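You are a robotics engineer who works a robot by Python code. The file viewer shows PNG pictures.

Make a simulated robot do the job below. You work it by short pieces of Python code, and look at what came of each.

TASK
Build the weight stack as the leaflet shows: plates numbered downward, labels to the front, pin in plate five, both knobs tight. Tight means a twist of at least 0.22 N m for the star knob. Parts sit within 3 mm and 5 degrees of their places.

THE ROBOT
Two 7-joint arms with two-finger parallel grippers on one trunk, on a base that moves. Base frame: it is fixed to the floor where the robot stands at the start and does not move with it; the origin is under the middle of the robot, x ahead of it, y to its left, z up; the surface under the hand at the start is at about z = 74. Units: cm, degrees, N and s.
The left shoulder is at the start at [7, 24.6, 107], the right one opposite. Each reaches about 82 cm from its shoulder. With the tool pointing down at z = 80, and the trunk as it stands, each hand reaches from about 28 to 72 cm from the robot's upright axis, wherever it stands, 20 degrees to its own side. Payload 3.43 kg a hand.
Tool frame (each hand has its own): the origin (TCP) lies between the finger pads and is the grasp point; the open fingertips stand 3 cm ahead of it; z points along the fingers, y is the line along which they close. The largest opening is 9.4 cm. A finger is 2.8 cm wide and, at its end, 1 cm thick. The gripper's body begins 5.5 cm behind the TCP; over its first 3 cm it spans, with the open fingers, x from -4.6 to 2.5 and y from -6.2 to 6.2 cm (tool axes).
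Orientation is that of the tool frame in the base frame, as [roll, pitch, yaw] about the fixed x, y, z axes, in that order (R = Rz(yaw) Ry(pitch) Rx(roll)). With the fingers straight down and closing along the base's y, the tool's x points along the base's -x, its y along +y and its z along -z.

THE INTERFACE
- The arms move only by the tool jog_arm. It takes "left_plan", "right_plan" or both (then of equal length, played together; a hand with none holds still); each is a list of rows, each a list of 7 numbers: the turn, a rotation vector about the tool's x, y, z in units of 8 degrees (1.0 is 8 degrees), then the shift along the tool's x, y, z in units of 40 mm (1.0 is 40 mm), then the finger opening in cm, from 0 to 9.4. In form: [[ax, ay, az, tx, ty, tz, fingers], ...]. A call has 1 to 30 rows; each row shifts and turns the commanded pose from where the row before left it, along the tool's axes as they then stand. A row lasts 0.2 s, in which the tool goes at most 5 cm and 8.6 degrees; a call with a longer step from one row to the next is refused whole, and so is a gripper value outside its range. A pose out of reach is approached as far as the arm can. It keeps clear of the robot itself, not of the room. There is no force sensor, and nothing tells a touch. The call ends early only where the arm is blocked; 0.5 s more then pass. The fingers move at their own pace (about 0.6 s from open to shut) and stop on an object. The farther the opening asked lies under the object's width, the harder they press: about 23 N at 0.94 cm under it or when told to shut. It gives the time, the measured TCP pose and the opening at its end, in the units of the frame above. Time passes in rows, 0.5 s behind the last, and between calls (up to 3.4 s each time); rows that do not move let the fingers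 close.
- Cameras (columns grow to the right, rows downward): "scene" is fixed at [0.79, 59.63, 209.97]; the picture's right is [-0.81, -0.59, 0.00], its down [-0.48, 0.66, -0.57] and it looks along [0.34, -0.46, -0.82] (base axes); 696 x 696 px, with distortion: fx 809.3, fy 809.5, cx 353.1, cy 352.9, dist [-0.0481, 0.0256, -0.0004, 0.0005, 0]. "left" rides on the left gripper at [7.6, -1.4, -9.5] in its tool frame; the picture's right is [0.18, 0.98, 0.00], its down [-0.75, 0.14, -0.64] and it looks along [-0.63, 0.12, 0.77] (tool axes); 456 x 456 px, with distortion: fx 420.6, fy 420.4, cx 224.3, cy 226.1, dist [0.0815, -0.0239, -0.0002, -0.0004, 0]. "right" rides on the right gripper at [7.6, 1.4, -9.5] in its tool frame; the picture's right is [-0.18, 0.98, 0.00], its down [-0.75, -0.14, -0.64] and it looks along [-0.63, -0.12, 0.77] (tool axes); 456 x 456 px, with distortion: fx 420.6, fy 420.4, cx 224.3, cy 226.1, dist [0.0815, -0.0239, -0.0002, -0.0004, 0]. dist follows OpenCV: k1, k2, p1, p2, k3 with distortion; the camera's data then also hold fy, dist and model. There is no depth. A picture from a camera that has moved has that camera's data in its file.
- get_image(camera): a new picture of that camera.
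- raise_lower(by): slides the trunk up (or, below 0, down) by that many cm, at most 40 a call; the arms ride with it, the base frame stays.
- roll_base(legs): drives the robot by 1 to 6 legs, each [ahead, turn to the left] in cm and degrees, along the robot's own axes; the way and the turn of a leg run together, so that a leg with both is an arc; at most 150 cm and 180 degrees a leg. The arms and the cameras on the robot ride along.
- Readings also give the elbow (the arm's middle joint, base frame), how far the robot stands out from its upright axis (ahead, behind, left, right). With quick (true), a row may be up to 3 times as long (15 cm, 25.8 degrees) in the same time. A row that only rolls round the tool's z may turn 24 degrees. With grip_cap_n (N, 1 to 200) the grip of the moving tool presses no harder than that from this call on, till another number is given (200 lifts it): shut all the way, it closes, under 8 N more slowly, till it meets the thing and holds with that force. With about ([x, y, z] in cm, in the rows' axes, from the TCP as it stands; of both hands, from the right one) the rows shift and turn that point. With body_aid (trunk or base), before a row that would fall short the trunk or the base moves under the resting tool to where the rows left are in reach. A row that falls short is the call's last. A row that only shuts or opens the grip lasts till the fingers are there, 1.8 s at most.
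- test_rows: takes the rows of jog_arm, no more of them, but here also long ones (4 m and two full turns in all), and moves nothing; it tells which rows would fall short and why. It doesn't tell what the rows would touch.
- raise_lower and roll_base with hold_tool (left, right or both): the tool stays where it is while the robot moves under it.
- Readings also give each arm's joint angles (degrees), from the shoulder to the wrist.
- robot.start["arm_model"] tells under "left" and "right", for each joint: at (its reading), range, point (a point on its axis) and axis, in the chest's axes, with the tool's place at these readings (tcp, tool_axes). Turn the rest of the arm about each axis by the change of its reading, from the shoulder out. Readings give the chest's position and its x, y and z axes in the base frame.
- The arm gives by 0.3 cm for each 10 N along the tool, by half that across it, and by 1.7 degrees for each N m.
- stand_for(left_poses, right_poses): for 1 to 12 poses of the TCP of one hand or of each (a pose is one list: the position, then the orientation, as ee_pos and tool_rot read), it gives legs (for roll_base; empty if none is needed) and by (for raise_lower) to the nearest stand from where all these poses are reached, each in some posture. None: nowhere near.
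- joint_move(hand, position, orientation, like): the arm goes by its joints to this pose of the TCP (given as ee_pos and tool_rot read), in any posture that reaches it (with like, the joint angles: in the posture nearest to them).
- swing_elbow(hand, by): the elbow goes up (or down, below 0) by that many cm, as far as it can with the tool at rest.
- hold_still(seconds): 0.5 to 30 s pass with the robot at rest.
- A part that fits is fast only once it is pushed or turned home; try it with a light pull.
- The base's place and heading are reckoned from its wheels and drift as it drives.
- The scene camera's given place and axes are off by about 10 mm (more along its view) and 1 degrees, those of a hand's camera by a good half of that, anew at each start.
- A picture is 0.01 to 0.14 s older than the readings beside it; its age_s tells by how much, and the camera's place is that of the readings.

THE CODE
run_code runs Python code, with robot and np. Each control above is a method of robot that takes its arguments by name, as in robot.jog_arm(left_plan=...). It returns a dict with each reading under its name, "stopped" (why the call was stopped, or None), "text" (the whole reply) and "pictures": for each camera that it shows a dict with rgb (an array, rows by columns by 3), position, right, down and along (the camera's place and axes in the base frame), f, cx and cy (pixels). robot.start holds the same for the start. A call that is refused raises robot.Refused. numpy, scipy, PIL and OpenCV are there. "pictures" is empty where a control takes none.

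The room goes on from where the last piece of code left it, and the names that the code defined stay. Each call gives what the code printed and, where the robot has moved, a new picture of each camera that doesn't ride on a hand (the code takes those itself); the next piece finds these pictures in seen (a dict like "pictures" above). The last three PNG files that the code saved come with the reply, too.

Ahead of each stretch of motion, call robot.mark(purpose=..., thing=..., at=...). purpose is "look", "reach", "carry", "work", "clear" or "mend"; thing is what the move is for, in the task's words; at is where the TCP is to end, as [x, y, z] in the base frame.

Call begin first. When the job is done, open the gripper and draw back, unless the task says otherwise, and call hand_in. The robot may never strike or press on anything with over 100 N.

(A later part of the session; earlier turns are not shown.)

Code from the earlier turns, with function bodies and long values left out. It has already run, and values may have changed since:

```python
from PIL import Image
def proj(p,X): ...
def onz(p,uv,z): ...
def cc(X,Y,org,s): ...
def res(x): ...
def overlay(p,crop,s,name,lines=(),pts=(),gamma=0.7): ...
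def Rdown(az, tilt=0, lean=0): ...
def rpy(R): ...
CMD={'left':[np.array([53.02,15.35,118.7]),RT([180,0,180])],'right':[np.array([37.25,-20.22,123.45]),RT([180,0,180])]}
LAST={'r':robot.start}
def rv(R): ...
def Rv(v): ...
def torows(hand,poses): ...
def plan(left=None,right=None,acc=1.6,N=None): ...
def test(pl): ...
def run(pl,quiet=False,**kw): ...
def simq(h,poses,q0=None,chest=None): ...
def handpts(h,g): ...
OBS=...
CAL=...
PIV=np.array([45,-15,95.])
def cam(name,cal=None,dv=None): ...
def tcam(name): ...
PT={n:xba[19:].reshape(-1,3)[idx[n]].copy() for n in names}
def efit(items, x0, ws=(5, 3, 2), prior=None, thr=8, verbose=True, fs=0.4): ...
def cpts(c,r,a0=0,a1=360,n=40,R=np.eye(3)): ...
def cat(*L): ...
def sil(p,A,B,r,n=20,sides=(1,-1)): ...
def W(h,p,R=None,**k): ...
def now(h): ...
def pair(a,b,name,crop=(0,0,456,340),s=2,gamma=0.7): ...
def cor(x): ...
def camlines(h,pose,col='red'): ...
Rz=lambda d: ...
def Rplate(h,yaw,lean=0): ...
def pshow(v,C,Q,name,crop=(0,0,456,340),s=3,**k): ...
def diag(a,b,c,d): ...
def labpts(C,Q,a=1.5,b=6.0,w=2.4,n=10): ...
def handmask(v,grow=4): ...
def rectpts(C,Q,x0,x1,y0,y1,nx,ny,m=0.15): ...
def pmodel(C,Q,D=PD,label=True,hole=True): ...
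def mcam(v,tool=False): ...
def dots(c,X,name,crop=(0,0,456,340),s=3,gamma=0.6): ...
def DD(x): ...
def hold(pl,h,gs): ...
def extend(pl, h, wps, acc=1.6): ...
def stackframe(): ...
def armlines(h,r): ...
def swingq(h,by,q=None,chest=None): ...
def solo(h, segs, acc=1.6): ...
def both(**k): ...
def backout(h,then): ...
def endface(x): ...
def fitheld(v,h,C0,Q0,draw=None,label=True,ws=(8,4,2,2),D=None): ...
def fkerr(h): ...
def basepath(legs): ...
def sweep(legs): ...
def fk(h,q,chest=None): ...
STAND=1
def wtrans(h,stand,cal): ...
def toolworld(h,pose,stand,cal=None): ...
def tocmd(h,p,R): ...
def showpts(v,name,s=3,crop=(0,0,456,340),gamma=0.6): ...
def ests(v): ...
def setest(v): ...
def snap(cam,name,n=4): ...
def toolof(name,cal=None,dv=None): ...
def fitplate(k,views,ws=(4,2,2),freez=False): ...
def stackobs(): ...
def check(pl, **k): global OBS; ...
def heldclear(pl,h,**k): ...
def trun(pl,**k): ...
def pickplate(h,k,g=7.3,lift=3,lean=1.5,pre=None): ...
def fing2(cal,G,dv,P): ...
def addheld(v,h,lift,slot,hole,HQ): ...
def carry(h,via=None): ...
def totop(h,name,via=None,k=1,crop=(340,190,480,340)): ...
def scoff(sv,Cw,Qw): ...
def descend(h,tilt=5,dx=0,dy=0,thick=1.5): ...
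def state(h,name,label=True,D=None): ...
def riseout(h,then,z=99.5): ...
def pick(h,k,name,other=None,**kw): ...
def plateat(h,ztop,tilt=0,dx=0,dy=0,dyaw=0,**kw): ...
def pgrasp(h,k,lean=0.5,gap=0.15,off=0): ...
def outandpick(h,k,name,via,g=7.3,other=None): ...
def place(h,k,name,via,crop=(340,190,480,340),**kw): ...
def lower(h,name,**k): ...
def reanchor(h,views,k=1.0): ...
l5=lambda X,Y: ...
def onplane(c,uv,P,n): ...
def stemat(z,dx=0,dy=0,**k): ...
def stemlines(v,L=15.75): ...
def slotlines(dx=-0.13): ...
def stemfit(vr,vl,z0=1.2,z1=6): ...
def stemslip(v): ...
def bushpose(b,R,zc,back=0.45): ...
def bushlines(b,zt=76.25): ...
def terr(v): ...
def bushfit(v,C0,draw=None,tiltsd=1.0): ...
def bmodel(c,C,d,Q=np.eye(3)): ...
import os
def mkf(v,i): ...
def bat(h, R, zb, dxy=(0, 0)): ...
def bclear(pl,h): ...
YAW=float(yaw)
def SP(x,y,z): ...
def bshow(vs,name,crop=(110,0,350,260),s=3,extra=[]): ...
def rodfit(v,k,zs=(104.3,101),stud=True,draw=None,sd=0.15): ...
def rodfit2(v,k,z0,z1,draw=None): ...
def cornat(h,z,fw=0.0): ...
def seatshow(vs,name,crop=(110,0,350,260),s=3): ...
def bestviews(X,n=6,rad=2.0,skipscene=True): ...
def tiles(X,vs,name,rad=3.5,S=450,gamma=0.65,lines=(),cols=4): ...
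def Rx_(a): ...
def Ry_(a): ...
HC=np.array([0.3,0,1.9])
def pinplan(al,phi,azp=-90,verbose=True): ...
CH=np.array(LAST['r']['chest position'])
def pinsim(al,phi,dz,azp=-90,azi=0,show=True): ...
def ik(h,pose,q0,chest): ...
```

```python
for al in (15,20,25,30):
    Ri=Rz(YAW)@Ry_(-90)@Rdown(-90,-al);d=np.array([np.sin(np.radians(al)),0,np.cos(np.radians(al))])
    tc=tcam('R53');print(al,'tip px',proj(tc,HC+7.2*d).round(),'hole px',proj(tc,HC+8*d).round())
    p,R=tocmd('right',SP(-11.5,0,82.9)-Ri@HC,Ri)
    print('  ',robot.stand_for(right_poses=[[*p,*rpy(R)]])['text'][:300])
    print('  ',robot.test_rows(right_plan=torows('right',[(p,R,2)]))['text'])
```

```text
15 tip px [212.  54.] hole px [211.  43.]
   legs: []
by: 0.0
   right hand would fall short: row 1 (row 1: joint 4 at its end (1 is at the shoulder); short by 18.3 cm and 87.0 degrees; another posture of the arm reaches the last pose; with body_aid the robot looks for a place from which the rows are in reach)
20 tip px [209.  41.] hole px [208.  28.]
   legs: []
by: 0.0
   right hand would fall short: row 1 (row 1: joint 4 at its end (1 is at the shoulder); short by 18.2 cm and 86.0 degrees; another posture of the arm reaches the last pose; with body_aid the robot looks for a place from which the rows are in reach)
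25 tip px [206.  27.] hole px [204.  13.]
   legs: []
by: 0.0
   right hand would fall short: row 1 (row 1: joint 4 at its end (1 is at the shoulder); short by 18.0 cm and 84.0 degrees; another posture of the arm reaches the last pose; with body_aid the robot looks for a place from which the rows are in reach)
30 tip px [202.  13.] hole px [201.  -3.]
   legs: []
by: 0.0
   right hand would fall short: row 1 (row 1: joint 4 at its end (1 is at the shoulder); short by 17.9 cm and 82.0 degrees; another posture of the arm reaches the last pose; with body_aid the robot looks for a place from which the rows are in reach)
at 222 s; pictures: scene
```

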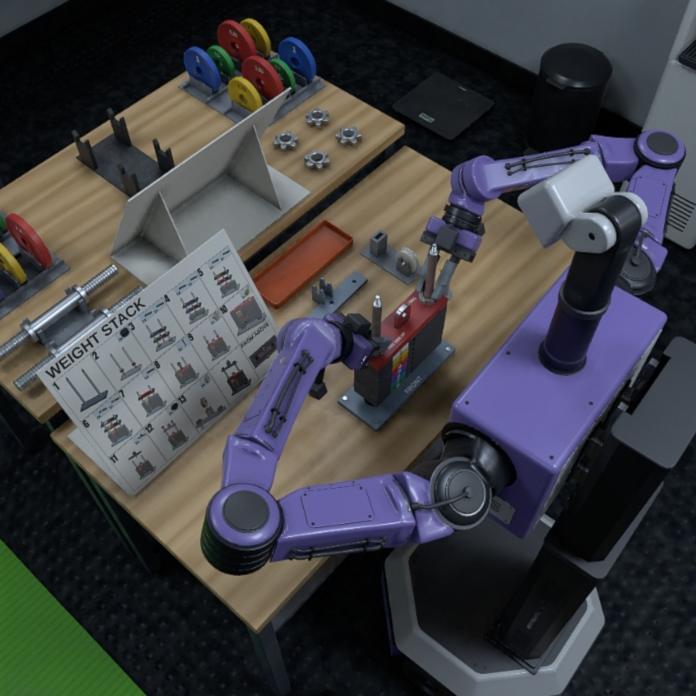

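```python
AL=20;Rp=Rdown(-90,-AL);Ri=Rz(YAW)@Ry_(-90)@Rdown(-90,-AL);HC=np.array([0.2,0,1.85]);DT=np.array([np.sin(np.radians(AL)),0,np.cos(np.radians(AL))])
head=np.array([49.3,-37.7,82.0]);tp=head-Rp@HC
def fwd(R): f=R[:,2].copy();f[2]=0;return f/np.linalg.norm(f)
p0,R0=now('right');wr=[W('right',p0+[0,0,1.3],R0,g=3.0,v=1.5,b=0.6),W('right',p0+[0,0,1.3]-5.5*fwd(R0),R0,g=4.0,v=3,b=3),W('right',tp+[0,0,6.5],Rp,g=4.2,b=2),W('right',tp+[0,0,3.0],Rp,g=4.2,v=2.5)]
RK1=Rdown(95,0);K1=np.array([59.7,2.3])
p0,R0=now('left');wl=[W('left',p0+[0,0,1.3],R0,g=3.0,v=1.5,b=0.6),W('left',p0+[0,0,1.3]-7*fwd(R0),R0,g=4.0,v=3,b=3.5),W('left',[*K1,85],RK1,g=5.2,b=2),W('left',[*K1,81],RK1,g=5.2,v=2.5)]
P=plan(left=wl,right=wr,acc=1.3);check(P,thr=2.5);test(P)
```

```text
left 12 rows; near: {('finger', 'rodL'): (0.47, 0), ('body', 'rodL'): (1.4, 0), ('finger', 'stack'): (0.92, 0)}
  q end [118.18  26.49  44.45 101.63 -49.62 -65.84  -6.95] elbow [ 43.22  25.79 117.7 ] max ik err 0.01
right 12 rows; near: {('finger', 'rodR'): (0.42, 0), ('body', 'rodR'): (1.42, 0), ('finger', 'stack'): (0.87, 0), ('finger', 'pin'): (1.74, 11)}
  q end [103.16  84.17  72.43 123.79 -49.23 -87.75 -30.01] elbow [ 21.65 -62.42 107.33] max ik err 0.02
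12 rows: every row is in reach
at 222 s; pictures: scene
```

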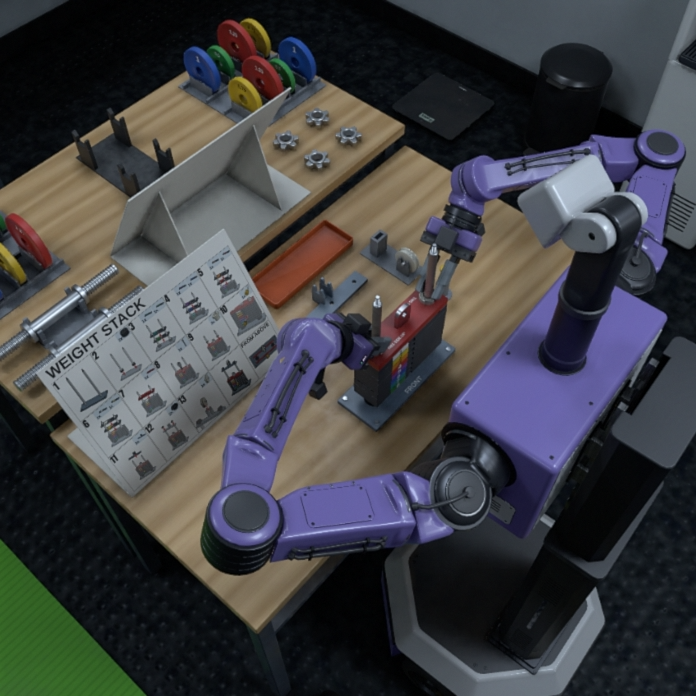

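```python
robot.mark(purpose='reach',thing='pin',at=[round(float(v),1) for v in tocmd('right',tp,Rp)[0]])
r=run(P)
snap('right','R54');snap('left','L54');snap('scene','S54')
pair(cam('R54'),cam('L54'),'a.png',(0,0,456,340),2)
overlay(cam('S54'),(340,230,470,420),7,'b.png',gamma=0.7)
```

```text
left pos [60.11  2.56 81.19] err [ 0.19 -0.09  0.19] rot err [ 0.01 -0.1  -0.01] w 5.24 elbow [43.47, 25.93, 118.04] q [118.1, 26.5, 44.6, 101.7, -49.9, -65.9, -6.6]
right pos [ 49.87 -38.05  86.78] err [ 0.06 -0.19 -0.03] rot err [-0.1   0.    0.49] w 4.13 elbow [21.93, -62.06, 107.33] q [105.2, 84.1, 70.0, 123.6, -49.3, -87.4, -30.8]
clock 225.3 stopped None chest [10.69, -8.95, 107.11]
at 225 s; pictures: scene, a.png, b.png
```

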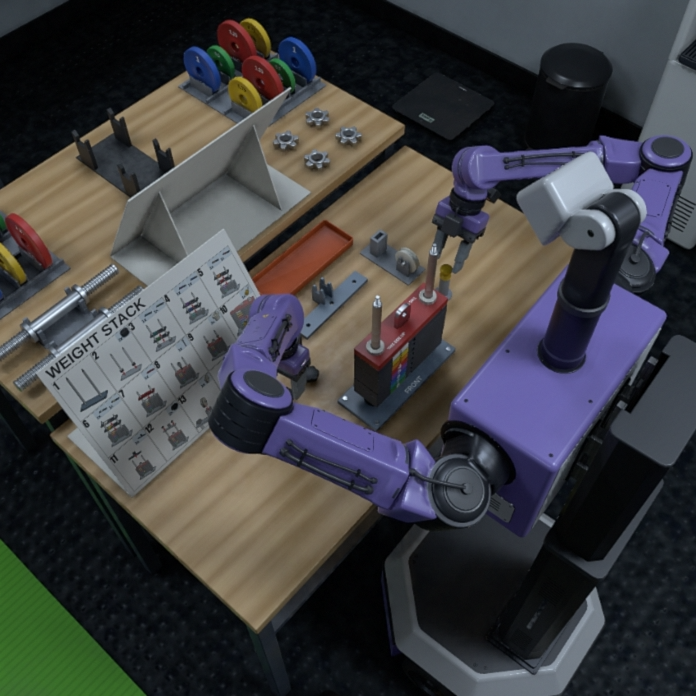

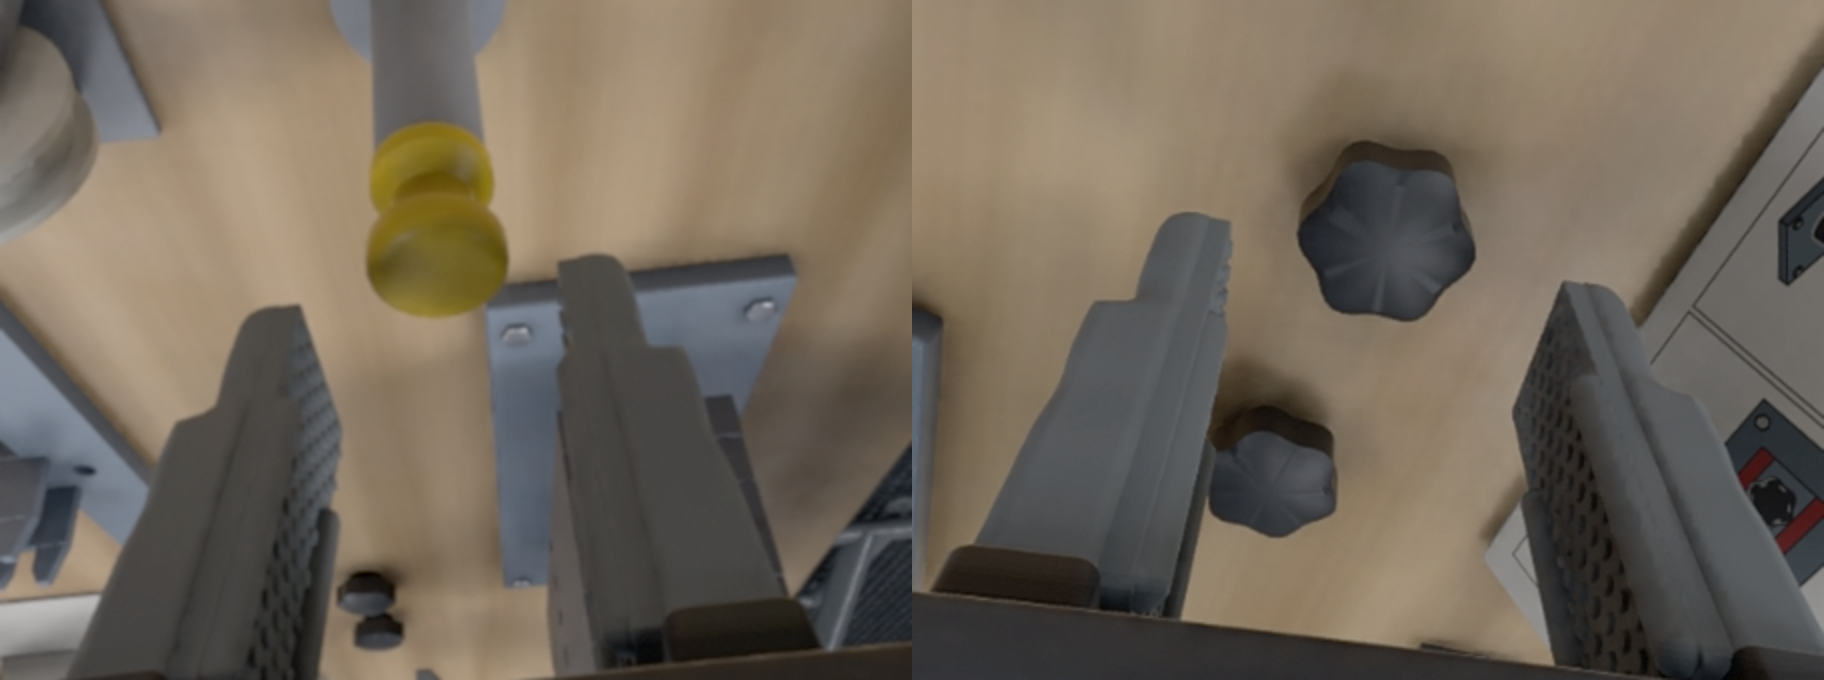

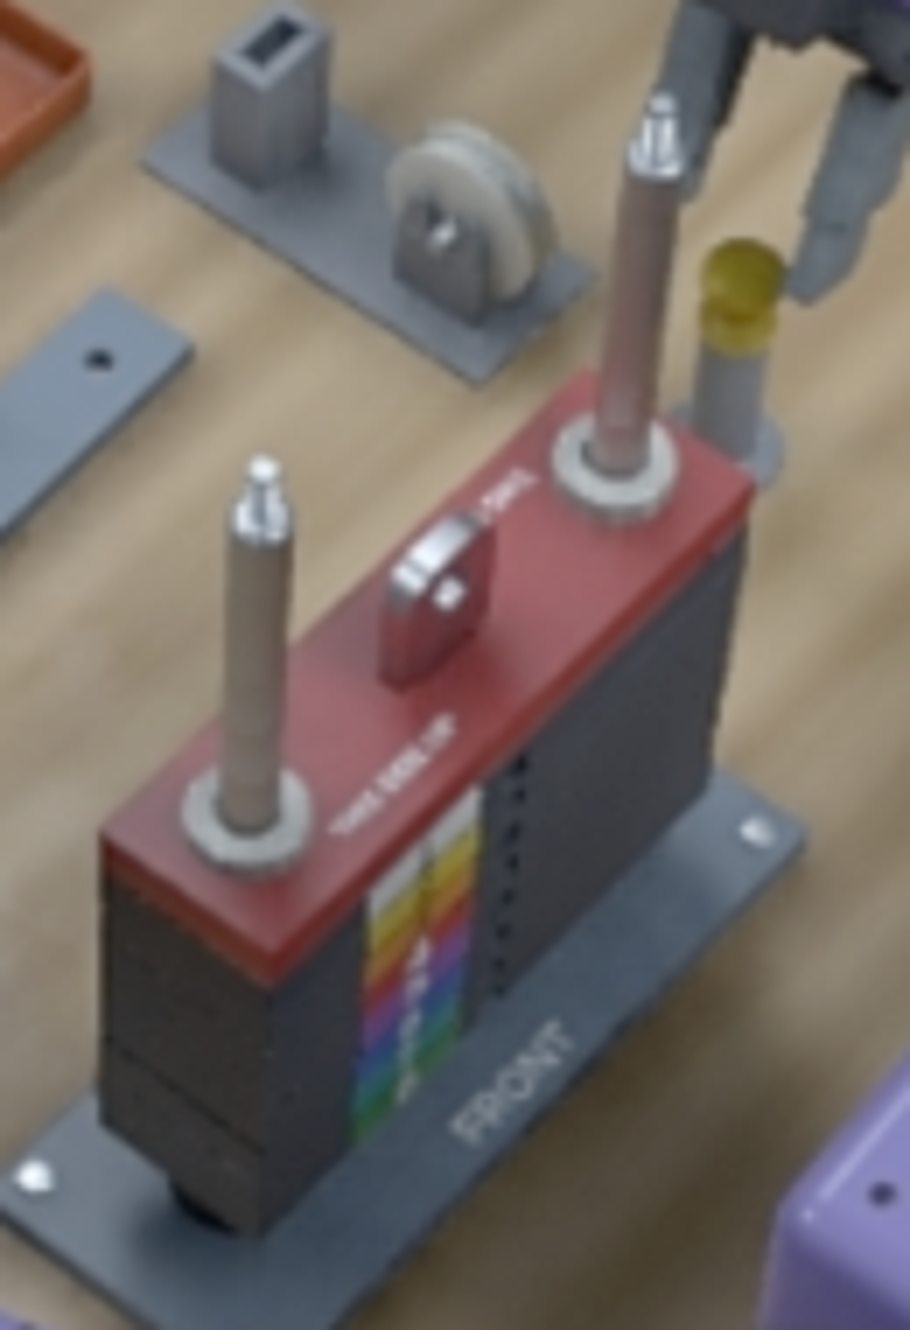

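```python
def pinmodel(cm,x):
    C=np.array([x[0],x[1],0]);w=cm['position']-C;a=np.degrees(np.arctan2(w[1],w[0]));Z=lambda z:C+[0,0,z]
    return cat(cpts(Z(x[2]),x[3],a+80,a+280,26),cpts(Z(x[4]),x[5],a-85,a+85,16),sil(cm,Z(76.5),Z(x[4]-0.7),x[6],10))
vs=['R54','R12','R17'];cms={v:mcam(v) for v in vs}
x=efit([(cms[v],(lambda v:lambda x:pinmodel(cms[v],x))(v)) for v in vs],[49.3,-37.7,82.15,1.08,80.2,1.0,0.95],ws=(6,3,2),thr=3);PX=x
ims=[]
for v in vs+['S54']:
    cm=cam(v);uv=proj(cm,np.array([x[0],x[1],80.5]));r_=int(3.6*cm['f']/((np.array([x[0],x[1],80.5])-cm['position'])@cm['along']))
    overlay(cm,(int(uv[0])-r_,int(uv[1])-r_,int(uv[0])+r_,int(uv[1])+r_),int(np.ceil(230/r_)),'t.png',pts=[(X,'red') for X in pinmodel(cm,x)[0]]);ims.append(np.array(Image.open('t.png').resize((460,460))))
Image.fromarray(np.hstack(ims)).save('a.png')
def star(C,ph,R0,dr,a0=0,a1=360,n=60,Q=np.eye(3)):
    a=np.radians(np.linspace(a0,a1,n,endpoint=False));f=lambda a:(R0-dr*(1-np.cos(6*(a-np.radians(ph))))/2)[:,None]*np.c_[np.cos(a),np.sin(a),0*a]
    P=f(a);T=f(a+1e-3)-P;return np.array(C)+P@Q.T,(T/np.linalg.norm(T,axis=1)[:,None])@Q.T
cm=mcam('L54');X_=cc if False else None
print(onz(cm,(237.5,121),76.0),onz(cm,(180.5,242),76.0),[onz(cm,uv,76.0) for uv in((281,125),(248,160),(210,154),(193,118),(222,81),(263,87))])
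print([onz(cm,uv,76.0) for uv in((183,268),(211,254),(209,226),(178,215),(152,229),(151,256))])
bv=bestviews([58.7,-4.5,75.5],12);print(bv)
```

```text
efit [49.349, -37.686, 82.532, 1.256, 80.057, 1.168, 1.078] n [62, 62, 62] med 0.23
[59.89  2.51 76.  ] [59.12 -4.12 76.  ] [array([61.52,  2.8 , 76.  ]), array([60.79,  1.01, 76.  ]), array([59.25,  0.86, 76.  ]), array([58.25,  2.16, 76.  ]), array([58.92,  3.8 , 76.  ]), array([60.38,  3.99, 76.  ])]
[array([59.61, -5.81, 76.  ]), array([60.7 , -4.49, 76.  ]), array([60.16, -2.8 , 76.  ]), array([58.67, -2.55, 76.  ]), array([57.69, -3.69, 76.  ]), array([57.94, -5.42, 76.  ])]
[(20.6, 'L54', [171.0, 239.0]), (22.2, 'L45', [361.0, 194.0]), (22.2, 'L46', [361.0, 194.0]), (25.6, 'L44', [350.0, 125.0]), (27.4, 'R45', [385.0, 173.0]), (27.4, 'R46', [385.0, 173.0]), (30.7, 'R44', [372.0, 120.0]), (30.9, 'R21', [82.0, 283.0]), (31.8, 'R25', [90.0, 262.0]), (32.5, 'R27', [95.0, 247.0]), (34.9, 'R32', [107.0, 219.0]), (35.0, 'R6', [70.0, 230.0])]
at 225 s; pictures: t.png, a.png
```

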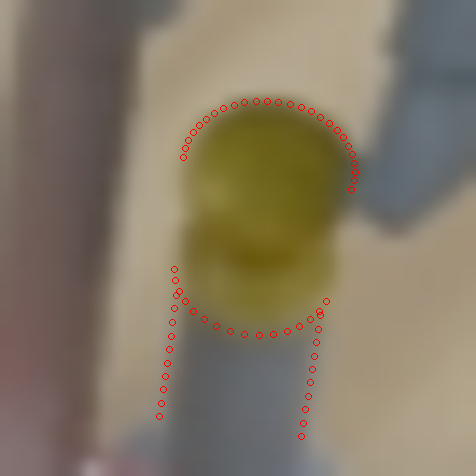

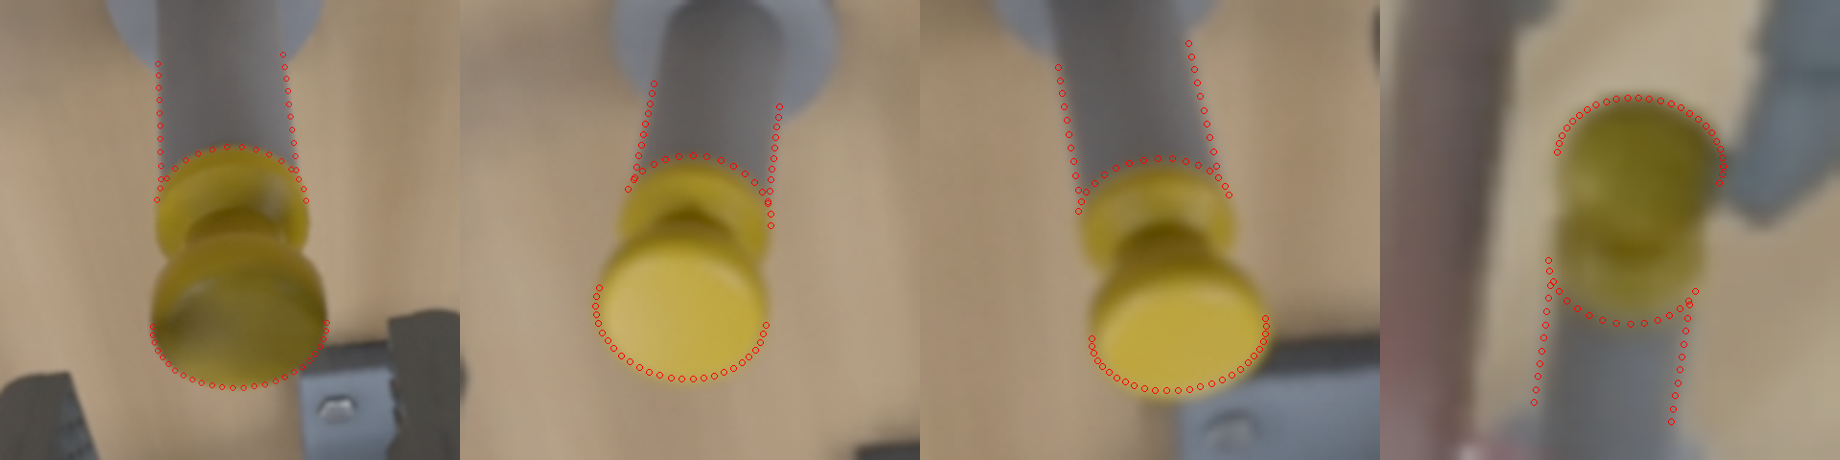

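```python
def kmodel(cm,C,ph,d,Q=np.eye(3),hub=False,top=True):
    # C: centre of the hub's underside
    R0,dr,zb,zt,rh=d;z=Q[:,2];w=Q.T@(cm['position']-C);a=np.degrees(np.arctan2(w[1],w[0]))
    o=[star(C+zb*z,ph,R0,dr,a-65,a+65,22,Q)]
    if top:o+=[star(C+zt*z,ph,R0-0.03,dr,a+105,a+255,26,Q),star(C+zt*z,ph,R0-0.03,dr,a-65,a+65,22,Q)]
    if hub:o+=[cpts(C,rh,a-60,a+60,12,Q),sil(cm,C+0.05*z,C+0.3*z,rh,4)]
    return cat(*o)
cms={v:mcam(v) for v in('L54','L44','R44','R46','R54')}
it=[(cms['L54'],lambda x:kmodel(cms['L54'],np.array([x[0],x[1],x[11]]),x[2],x[6:11])),(cms['L54'],lambda x:kmodel(cms['L54'],np.array([x[3],x[4],x[11]]),x[5],x[6:11]))]
for v in('L44','R44','R46'): it.append((cms[v],(lambda v:lambda x:kmodel(cms[v],np.array([x[3],x[4],x[11]]),x[5],x[6:11],hub=True))(v)))
x=efit(it,[59.85,2.42,12,59.12,-4.15,-12,1.7,0.25,0.8,1.95,0.95,74.05],ws=(6,4,2),thr=3,prior=lambda x:[(x[11]-74.05)/0.1]);KX=x
ims=[]
for (cm,f_),C in zip(it,[[x[0],x[1],75]]+[[x[3],x[4],75]]*4):
    uv=proj(cm,np.array(C));r_=int(2.6*cm['f']/((np.array(C)-cm['position'])@cm['along']))
    overlay(cm,(int(uv[0])-r_,int(uv[1])-r_,int(uv[0])+r_,int(uv[1])+r_),int(np.ceil(230/r_)),'t.png',pts=[(X,'red') for X in f_(x)[0]],gamma=0.55);ims.append(np.array(Image.open('t.png').resize((380,380))))
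Image.fromarray(np.hstack(ims)).save('a.png');os.remove('t.png')
```

```text
efit [59.959, 2.256, 7.271, 59.092, -4.542, -11.252, 1.775, 0.235, 0.7, 1.668, 1.044, 73.983] n [70, 66, 72, 79, 68] med 0.33
at 225 s; pictures: a.png
```

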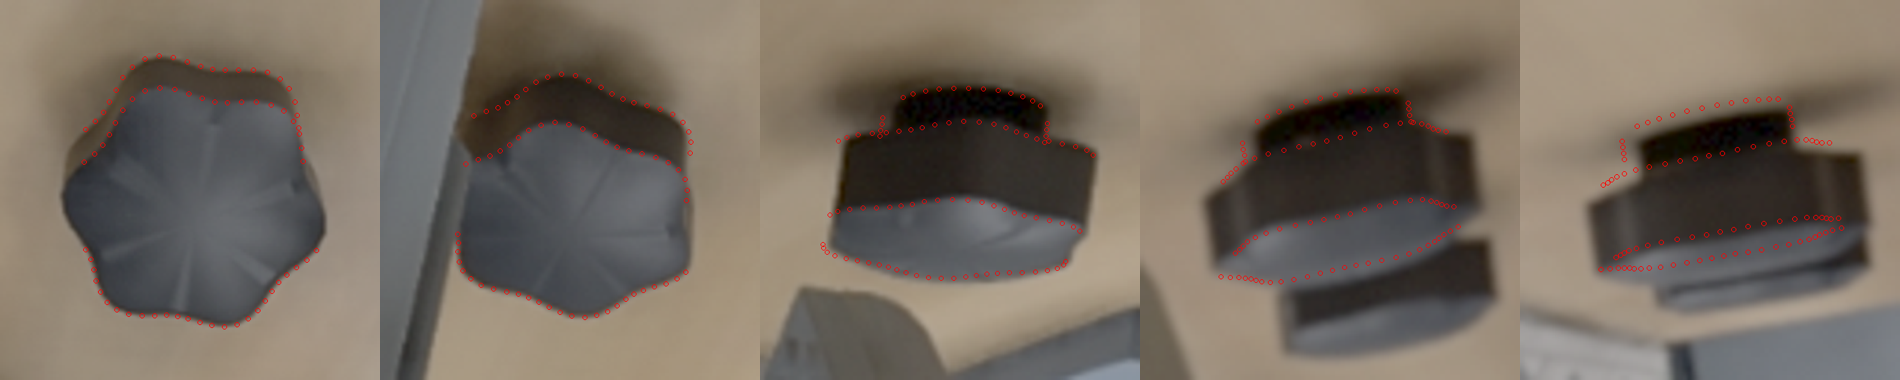

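```python
PT['knob1']=np.array([59.96,2.26,74.05]);PT['knob2']=np.array([59.09,-4.54,74.05]);KD=(1.76,0.235,0.7,1.68,1.0)
HC=np.array([0,0,1.5]);head=np.array([49.35,-37.69,82.2]);tp=head-Rp@HC;RK1=Rdown(127.3,0);tk=PT['knob1']+[0,0,3.35]
print(terr('R54'),terr('L54'))
wr=[W('right',tp+[0,0.1,0.08],Rp,g=4.0,v=1.0)];wl=[W('left',tk+[0,0,2.2]+[-0.08,0.04,0],RK1,g=4.6,v=1.5,b=0.8),W('left',tk+[-0.08,0.04,-0.12],RK1,g=4.4,v=1.0)]
P=plan(left=wl,right=wr,acc=1.0);check(P,thr=1.5,skip=('knobs','pin'));r=trun(P)
snap('right','R55');snap('left','L55')
def kshow(v,C,ph,name,crop=(110,30,350,270),s=3,Q=np.eye(3),lines=()):
    cm=cam(v);overlay(cm,crop,s,name,pts=[(X,'red') for X in kmodel(cm,C,ph,KD,Q)[0]],gamma=0.55,lines=lines)
cm=mcam('L55');cm['mask']=handmask('L55',1)
x=efit([(cm,lambda x:kmodel(cm,np.array([x[0],x[1],x[3]]),x[2],KD))],[*PT['knob1'][:2],7.3,74.0],ws=(5,3,2),thr=3,prior=lambda x:[(x[3]-74.0)/0.1])
t,R=toolof('L55');print('knob in tool',R.T@(np.array([x[0],x[1],x[3]])-t),terr('L55'));kshow('L55',np.array([x[0],x[1],x[3]]),x[2],'a.png')
cm=cam('R55');overlay(cm,(110,30,350,270),3,'b.png',pts=[(X,'red') for X in pinmodel(cm,PX)[0]]);t,R=toolof('R55');print('head in tool',R.T@(head-t),terr('R55'))
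```

```text
[ 0.15 -0.17 -0.03] [ 0.16 -0.15  0.23]
left 8 rows; near: {('finger', 'table'): (0.18, 7)}
  q end [117.26  20.62  37.54  99.63 -49.48 -55.98  21.12] elbow [ 44.41  23.17 117.74] max ik err 0.02
right 8 rows; near: {}
  q end [101.99  83.42  67.66 123.31 -54.46 -81.48 -33.37] elbow [ 22.18 -62.4  107.27] max ik err 0.0
left pos [60.22  2.64 77.5 ] err [ 0.12 -0.01  0.22] rot err [ 0.14 -0.02  0.09] w 4.44 elbow [44.44, 23.55, 117.74] q [117.1, 20.9, 38.2, 99.4, -49.5, -57.0, 21.5]
right pos [ 49.92 -37.96  83.84] err [ 0.06 -0.14  0.14] rot err [-0.1   0.    0.49] w 4.13 elbow [22.07, -62.21, 107.19] q [102.5, 83.3, 67.5, 122.8, -53.9, -82.1, -33.9]
clock 227.5 stopped None chest [10.68, -8.95, 107.07]
efit [59.973, 2.299, 7.284, 74.059] n [68] med 0.21
knob in tool [0.06 0.03 3.4 ] [ 0.1  -0.08  0.18]
head in tool [-0.06  0.13  1.73] [ 0.13 -0.23  0.12]
at 228 s; pictures: scene, a.png, b.png
```

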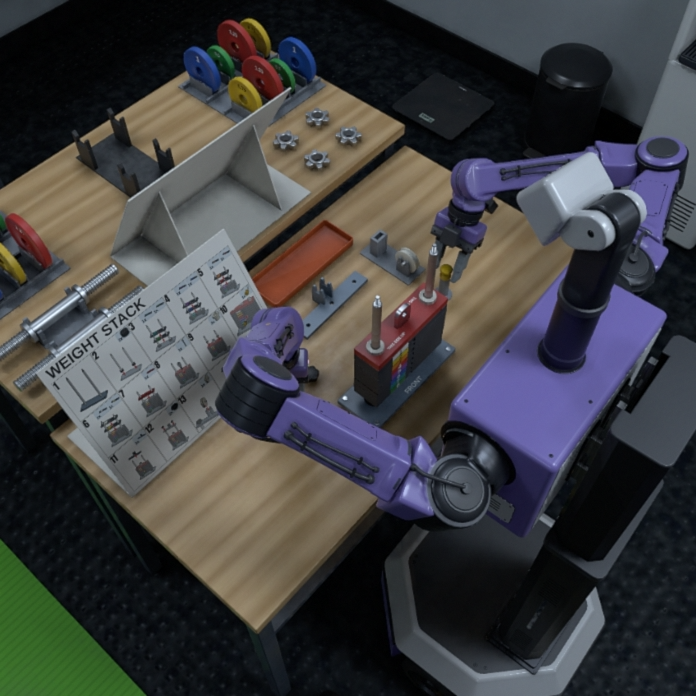

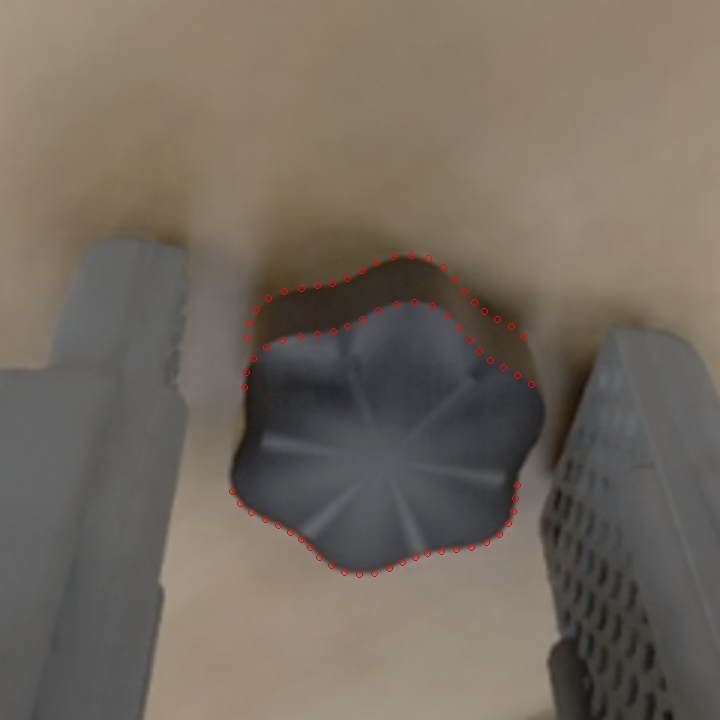

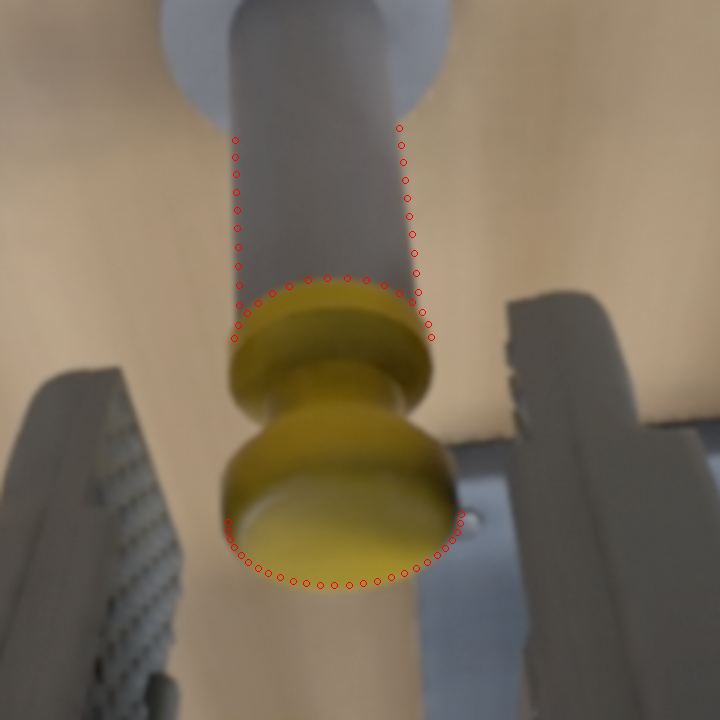

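```python
pr,_=now('right');pl_,_=now('left')
a=W('right',pr+[-0.09,0,-0.05],Rp);b=W('left',pl_+RK1@[0.05,0.02,0],RK1)
P={'right':[(a['p'],a['R'],g) for g in(3.2,2.7,2.2,1.5,1.5)],'left':[(b['p'],b['R'],g) for g in(3.8,3.3,2.9,2.3,2.3)]}
r=run(P)
snap('right','R56');snap('left','L56')
cm=mcam('L56');cm['mask']=handmask('L56',1)
x=efit([(cm,lambda x:kmodel(cm,np.array([x[0],x[1],x[3]]),x[2],KD))],[*PT['knob1'][:2],7.3,74.05],ws=(5,3,2),thr=3,prior=lambda x:[(x[3]-74.05)/0.05])
t,R=toolof('L56');KH=R.T@(np.array([x[0],x[1],x[3]])-t);print('knob in tool',KH,terr('L56'));kshow('L56',np.array([x[0],x[1],x[3]]),x[2],'a.png')
cm=cam('R56');overlay(cm,(110,30,350,270),3,'b.png',pts=[(X,'red') for X in pinmodel(cm,PX)[0]]);t,R=toolof('R56');print('head in tool',R.T@(head-t),R.T@[0,0,-1],terr('R56'))
```

```text
right pos [ 49.93 -38.04  83.62] err [ 0.16 -0.22 -0.03] rot err [-0.1   0.   -0.11] w 2.41 elbow [22.04, -62.45, 107.24] q [102.4, 83.6, 67.3, 123.2, -54.3, -81.7, -33.5]
left pos [60.24  2.63 77.46] err [ 0.16 -0.07  0.18] rot err [0.22 0.04 0.09] w 3.22 elbow [44.49, 23.7, 117.55] q [117.1, 21.1, 38.1, 99.4, -49.5, -57.0, 21.3]
clock 228.8 stopped None chest [10.68, -8.94, 107.07]
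efit [60.004, 2.336, 6.757, 74.052] n [55] med 0.24
knob in tool [ 0.02 -0.01  3.41] [ 0.16 -0.03  0.18]
head in tool [-0.07 -0.01  1.57] [ 0.34 -0.    0.94] [ 0.08 -0.19  0.01]
at 229 s; pictures: scene, a.png, b.png
```

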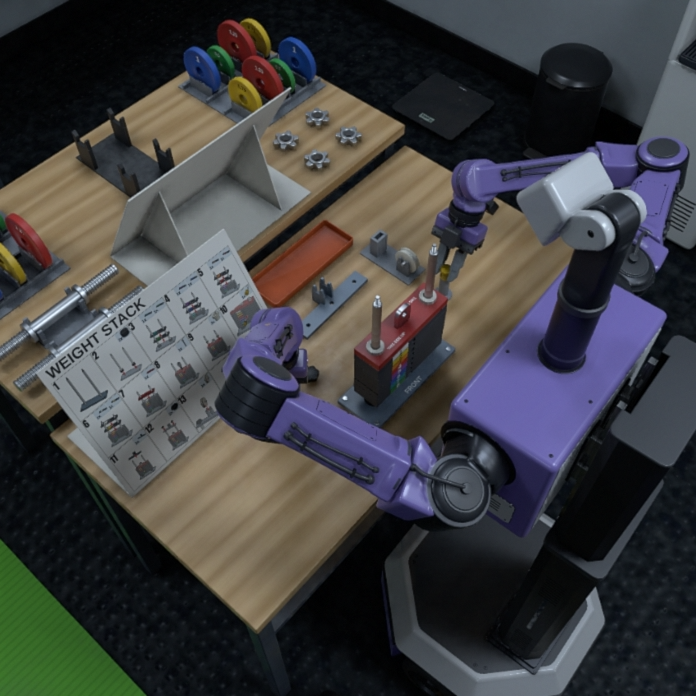

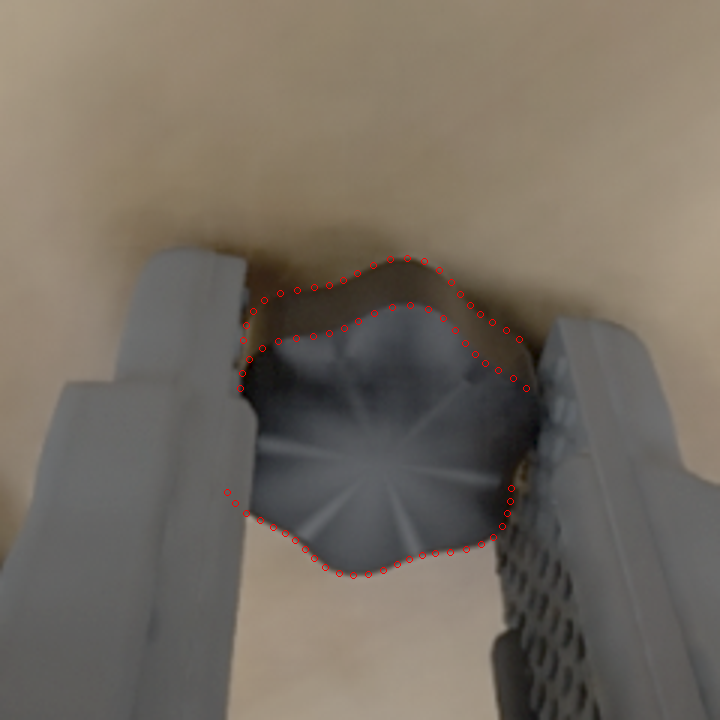

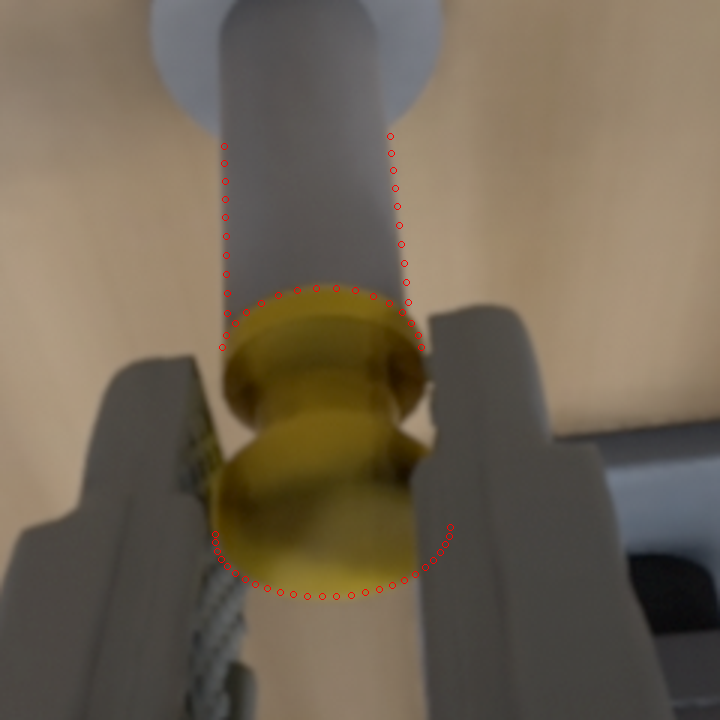

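```python
t,R=toolof('R56');HC=R.T@(head-t);HC[1]=0;DT=R.T@[0,0,-1.0];PL=7.9
def pinclear(ps,thr=4):
    best={}
    for i,(p,R,g) in enumerate(ps):
        p,R=toolworld('right',(p,R),STAND);P=p+(HC+np.linspace(0,PL,12)[:,None]*DT)@R.T
        for n,f in OBS.items():
            d=f(P).min()
            if n!='pin' and d<best.get(n,(thr,0))[0]:best[n]=(round(float(d),2),i)
    print('  pin near',best)
CH=np.array(LAST['r']['chest position']);qA=np.array(LAST['r']['right_joint angles'])
def ti(x,R=None,y=0,z=82.9):
    R=Ri if R is None else R;return SP(x,y,z)-R@HC
def transfer(dz,bulge,n=20,q0=None,qg=[2,38,84,101,107,-90,55],x0=-12.5):
    ch=CH+[0,0,dz];q0=qA if q0 is None else q0
    goal=tocmd('right',ti(x0),Ri);qi,e,err=ik('right',goal,qg,ch)
    u=np.linspace(0,1,n+1)[1:];u=u*u*(3-2*u)*0.6+0.4*u
    J=[fk('right',q0+(qi-q0)*k,ch) for k in u]
    ps=[(j[0]+np.array(bulge)*np.sin(np.pi*k),j[1],1.5) for j,k in zip(J,u)]
    o=simq('right',ps,q0,ch);Q=np.array([x[0] for x in o])
    print(dz,'qi',qi.round(),'rows end',Q[-1].round(),'err',round(max(x[2] for x in o),2),'q4max',Q[:,3].max().round(),'maxstep',np.abs(np.diff(Q,axis=0)).max().round());print('   path',[np.round(p[0]).astype(int).tolist() for p in ps[::3]])
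    pinclear(ps);check({'right':ps},thr=4,skip=('pin',),q0=q0,chest=ch);return ps
for dz in (12,15,18):
    for bl in ([0,0,0],[-3,-2,-3]): ps=transfer(dz,bl)
```

```text
12 qi [ -1.  41.  85. 114. 110. -94.  45.] rows end [  11.   39.   72.  114.  122. -105.   49.] err 0.01 q4max 123.0 maxstep 13.0
   path [[48, -37, 95], [42, -31, 93], [34, -23, 95], [32, -18, 99], [34, -16, 98], [36, -15, 92], [33, -14, 84]]
  pin near {'stack': (-0.19, 17), 'stemhead': (1.93, 16)}
right 20 rows; near: {('finger', 'stack'): (2.76, 4), ('body', 'rodR'): (3.51, 6), ('body', 'stack'): (1.47, 8), ('wrist', 'stack'): (2.86, 9)}
  q end [  10.88   38.87   71.97  114.03  121.5  -104.99   49.23] elbow [ 20.11 -49.85  95.04] max ik err 0.01
12 qi [ -1.  41.  85. 114. 110. -94.  45.] rows end [  12.   38.   70.  114.  123. -106.   50.] err 0.01 q4max 123.0 maxstep 13.0
   path [[48, -37, 95], [40, -31, 92], [32, -25, 92], [29, -20, 96], [32, -17, 96], [34, -16, 90], [33, -14, 84]]
  pin near {'stack': (0.28, 16), 'stemhead': (2.78, 16)}
right 20 rows; near: {('body', 'stack'): (3.42, 6), ('wrist', 'table'): (2.96, 12)}
  q end [  12.3    38.49   70.47  114.03  123.   -106.41   49.89] elbow [ 20.65 -49.73  95.04] max ik err 0.01
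15 qi [ -1.  38.  85. 107. 109. -94.  50.] rows end [   9.   37.   73.  107.  121. -105.   53.] err 0.01 q4max 123.0 maxstep 13.0
   path [[48, -37, 98], [42, -31, 96], [35, -24, 97], [33, -18, 100], [35, -15, 99], [36, -15, 92], [33, -14, 84]]
  pin near {'stack': (-0.39, 17), 'stemhead': (1.61, 16)}
right 20 rows; near: {('finger', 'stack'): (2.72, 4), ('body', 'rodR'): (2.85, 8), ('body', 'stack'): (1.71, 9), ('wrist', 'stack'): (2.78, 9)}
  q end [   9.37   36.74   73.23  107.3   120.66 -104.5    53.37] elbow [ 19.66 -48.91  97.38] max ik err 0.01
15 qi [ -1.  38.  85. 107. 109. -94.  50.] rows end [  11.   36.   72.  107.  122. -106.   54.] err 0.01 q4max 123.0 maxstep 13.0
   path [[48, -37, 98], [41, -32, 94], [33, -25, 95], [30, -20, 97], [33, -17, 96], [35, -15, 90], [33, -14, 84]]
  pin near {'stack': (-0.05, 16), 'stemhead': (2.45, 16)}
right 20 rows; near: {('body', 'stack'): (3.62, 6), ('wrist', 'table'): (3.79, 12)}
  q end [  10.67   36.41   71.79  107.3   122.14 -105.83   53.97] elbow [ 20.17 -48.8   97.38] max ik err 0.01
18 qi [ -2.  36.  86. 100. 109. -95.  54.] rows end [   8.   34.   75.  100.  120. -104.   58.] err 0.01 q4max 123.0 maxstep 13.0
   path [[49, -37, 101], [43, -31, 99], [36, -24, 99], [34, -18, 101], [36, -15, 99], [37, -14, 92], [33, -14, 84]]
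  pin near {'stack': (-0.59, 17), 'stemhead': (1.27, 16)}
right 20 rows; near: {('body', 'rodR'): (2.02, 8), ('body', 'stack'): (1.4, 11), ('wrist', 'stack'): (2.38, 10), ('finger', 'stack'): (2.52, 15)}
  q end [   7.74   34.26   74.64  100.13  119.65 -103.97   57.56] elbow [ 19.15 -47.78  99.67] max ik err 0.01
18 qi [ -2.  36.  86. 100. 109. -95.  54.] rows end [   9.   34.   73.  100.  121. -105.   58.] err 0.01 q4max 123.0 maxstep 13.0
   path [[48, -37, 101], [41, -32, 97], [34, -26, 97], [31, -20, 98], [34, -17, 97], [35, -15, 91], [33, -14, 84]]
  pin near {'stack': (-0.08, 17), 'stemhead': (2.12, 16)}
right 20 rows; near: {('body', 'stack'): (3.29, 9), ('finger', 'stack'): (3.69, 15)}
  q end [   8.92   33.97   73.25  100.13  121.11 -105.19   58.1 ] elbow [ 19.61 -47.69  99.67] max ik err 0.01
at 229 s; pictures: none, as the robot has not moved
```

```python
import time
from scipy.optimize import minimize
def bez(p0,R0,p1,R1,v,n):
    u=np.linspace(0,1,n+1)[1:];w=rv(R1@R0.T);out=[]
    for k in u:
        b1=3*k*(1-k)**2;b2=3*k*k*(1-k)
        out.append((p0+(p1-p0)*k+b1*v[0:3]+b2*v[3:6],Rv(np.radians(4*(b1*v[6:9]+b2*v[9:12])))@Rv(w*k)@R0,1.5))
    return out
Q_,t_=wtrans('right',STAND,CAL)
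HP=handpts('right',2.4);HPall=np.r_[HP['finger'][::6],HP['body'][::8],HP['wrist'][::6],HP['cam'][::10]];print(len(HPall))
def cost(v,dz,q0,goal,full=False):
    ch=CH+[0,0,dz];p0,R0=CMD['right'][0]+[0,0,dz],CMD['right'][1];ps=bez(p0,R0,*goal,v,14)
    o=simq('right',ps,q0,ch);Q=np.array([x[0] for x in o]);P=np.array([p0]+[p[0] for p in ps]);Rs=[R0]+[p[1] for p in ps]
    L=np.linalg.norm(np.diff(P,axis=0),axis=1).sum();A=sum(np.degrees(np.linalg.norm(rv(a.T@b))) for a,b in zip(Rs[:-1],Rs[1:]))
    pts=np.concatenate([p+np.r_[HPall,HC+np.linspace(0,PL,4)[:,None]*DT]@R.T for p,R,g in ps[:-1]]);pts=(pts-PIV)@Q_.T+PIV+t_
    cl=min(OBS[n](pts).min() for n in('stack','rodR','table','base','pin'))
    pen=10*max(0,2.2-cl)+5*max(x[2] for x in o)+max(0,Q[3:,1].max()-74)+max(0,Q[:,3].max()-136)+max(0,Q[:,5].max()+30)+0.1*np.abs(Q[-1]-[5,36,78,103,115,-100,55]).sum()/7
    J=np.abs(np.diff(np.r_[[q0],Q],axis=0)).max(1).sum()
    if full: print('L',round(L,1),'A',round(A),'cl',round(cl,1),'pen',round(pen,1),'J',round(J),'qend',Q[-1].round(),'q2',Q[:,1].round().tolist(),'q6',Q[:,5].round().tolist());return ps
    return L+0.25*A+3*pen+0.03*J
goal=tocmd('right',ti(-12.5),Ri);rng=np.random.default_rng(0);SOL={}
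for dz,sw in ((17,0),(17,-14)):
    q0=qA if sw==0 else swingq('right',sw,qA,CH);t0=time.time()
    m=np.array([-8,6,-3,-8,3,0,0,-5,0,0,-5,0.]);S=np.ones(12)*4;best=(1e9,m)
    while time.time()-t0<40:
        X=m+S*rng.standard_normal((30,12));cs_=np.array([cost(v,dz,q0,goal) for v in X]);i=np.argsort(cs_)[:7]
        if cs_[i[0]]<best[0]:best=(cs_[i[0]],X[i[0]])
        S=0.7*S+0.3*np.sqrt(((X[i]-m)**2).mean(0));m=X[i].mean(0)
    print(dz,sw,q0.round(),round(best[0],1),best[1].round(1));ps=cost(best[1],dz,q0,goal,True);SOL[sw]=best[1];print([np.round(p[0]).astype(int).tolist() for p in ps[::2]])
```

```text
271
17 0 [102.  84.  67. 123. -54. -82. -34.] 109.9 [-16.    5.7 -12.4 -10.7   9.1  -4.4 -12.5  15.2  -4.1  -4.    8.1  -2. ]
L 38.8 A 130 cl 2.2 pen 10.9 J 201 qend [  41.   12.   34.  103. -164. -164.  106.] q2 [79.0, 71.0, 61.0, 51.0, 41.0, 33.0, 25.0, 17.0, 11.0, 6.0, 4.0, 5.0, 13.0, 12.0] q6 [-84.0, -86.0, -87.0, -87.0, -89.0, -93.0, -98.0, -107.0, -118.0, -131.0, -147.0, -162.0, -157.0, -164.0]
[[45, -35, 97], [38, -30, 91], [34, -25, 88], [31, -20, 85], [29, -17, 84], [30, -15, 84], [31, -14, 83]]
17 -14 [ 22.  78. 152. 123. -57. -96. -26.] 114.0 [ -9.1   7.4 -15.4 -15.9   3.5   0.4 -10.1   8.6  -8.8  -7.8   8.   -3.8]
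L 40.0 A 126 cl 2.2 pen 12.4 J 179 qend [  41.   12.   34.  103. -164. -164.  106.] q2 [74.0, 67.0, 60.0, 54.0, 48.0, 43.0, 40.0, 39.0, 37.0, 35.0, 29.0, 22.0, 16.0, 12.0] q6 [-98.0, -106.0, -117.0, -128.0, -137.0, -144.0, -147.0, -146.0, -143.0, -141.0, -146.0, -153.0, -161.0, -164.0]
[[47, -35, 97], [41, -29, 91], [35, -25, 88], [31, -22, 86], [29, -19, 86], [28, -17, 85], [30, -15, 84]]
at 229 s; pictures: none, as the robot has not moved
```

```python
def cost(v,dz,q0,goal,full=False):
    ch=CH+[0,0,dz];p0,R0=CMD['right'][0]+[0,0,dz],CMD['right'][1];ps=bez(p0,R0,*goal,v,14)
    o=simq('right',ps,q0,ch);Q=np.array([x[0] for x in o]);P=np.array([p0]+[p[0] for p in ps]);Rs=[R0]+[p[1] for p in ps]
    L=np.linalg.norm(np.diff(P,axis=0),axis=1).sum();A=sum(np.degrees(np.linalg.norm(rv(a.T@b))) for a,b in zip(Rs[:-1],Rs[1:]))
    pts=np.concatenate([p+np.r_[HPall,HC+np.linspace(0,PL,4)[:,None]*DT]@R.T for p,R,g in ps[:-1]]);pts=(pts-PIV)@Q_.T+PIV+t_
    cl=min(OBS[n](pts).min() for n in('stack','rodR','table','base','pin'))
    pen=10*max(0,2.2-cl)+5*max(x[2] for x in o)+max(0,Q[3:,1].max()-78)+max(0,Q[:,3].max()-136)+max(0,Q[:,5].max()+30)+0.3*max(0,-Q[:,5].min()-115)+0.3*max(0,abs(Q[-1,4]-110)-20)
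    J=np.abs(np.diff(np.r_[[q0],Q],axis=0)).max(1).sum()
    if full: print('L',round(L,1),'A',round(A),'cl',round(cl,1),'pen',round(pen,1),'J',round(J),'qend',Q[-1].round(),'\n q2',Q[:,1].round().tolist(),'\n q5',Q[:,4].round().tolist(),'\n q6',Q[:,5].round().tolist());return ps
    return L+0.25*A+3*pen+0.03*J
# start from the joint path
def jinit(dz,q0):
    ch=CH+[0,0,dz];qi=ik('right',goal,[2,38,84,101,107,-90,55],ch)[0];u=np.linspace(0,1,15)[1:-1];J=[fk('right',q0+(qi-q0)*k,ch) for k in u]
    p0,R0=CMD['right'][0]+[0,0,dz],CMD['right'][1];w=rv(goal[1]@R0.T);B=np.c_[3*u*(1-u)**2,3*u*u*(1-u)]
    dp=np.array([j[0]-(p0+(goal[0]-p0)*k) for j,k in zip(J,u)]);dr=np.array([np.degrees(rv(j[1]@(Rv(w*k)@R0).T))/4 for j,k in zip(J,u)])
    return np.r_[np.linalg.lstsq(B,dp,rcond=None)[0].ravel(),np.linalg.lstsq(B,dr,rcond=None)[0].ravel()]
dz=17;q0=qA;m=jinit(dz,q0);print(m.round(1));t0=time.time();S=np.ones(12)*3;best=(1e9,m)
while time.time()-t0<80:
    X=m+S*rng.standard_normal((30,12));cs_=np.array([cost(v,dz,q0,goal) for v in X]);i=np.argsort(cs_)[:7]
    if cs_[i[0]]<best[0]:best=(cs_[i[0]],X[i[0]])
    S=0.8*S+0.2*np.sqrt(((X[i]-m)**2).mean(0))*1.1;m=X[i].mean(0)
print(round(best[0],1),best[1].round(1));ps=cost(best[1],dz,q0,goal,True);SOLV=best[1];print([np.round(p[0]).astype(int).tolist() for p in ps[::2]]);print([np.round(p[1][:,2],1).tolist() for p in ps[::2]])
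```

```text
[-21.2  10.5  -3.2   6.4   9.2  25.4  26.8  91.  -18.  -22.6 -78.5  15.8]
309.6 [-14.4  11.9  -2.6   9.   19.3  26.2  16.5  90.5 -22.2 -33.  -64.4  17.5]
L 49.8 A 418 cl 0.3 pen 45.8 J 592 qend [  26.   27.   53.  103.  147. -127.   69.] 
 q2 [63.0, 54.0, 50.0, 46.0, 40.0, 31.0, 12.0, -17.0, -23.0, 23.0, 18.0, 16.0, 21.0, 27.0] 
 q5 [-1.0, 24.0, 27.0, 17.0, -3.0, -30.0, -60.0, -84.0, -72.0, 163.0, 150.0, 142.0, 139.0, 147.0] 
 q6 [-108.0, -115.0, -111.0, -103.0, -91.0, -78.0, -69.0, -78.0, -164.0, -132.0, -131.0, -132.0, -133.0, -127.0]
[[46, -34, 99], [41, -26, 99], [39, -19, 100], [39, -14, 101], [39, -11, 100], [38, -10, 97], [34, -12, 89]]
[[-0.7, 0.6, -0.5], [-0.8, 0.7, 0.0], [-0.8, 0.3, -0.5], [0.1, -0.1, -1.0], [1.0, 0.1, -0.3], [0.7, 0.6, 0.3], [0.8, 0.5, 0.4]]
at 229 s; pictures: none, as the robot has not moved
```

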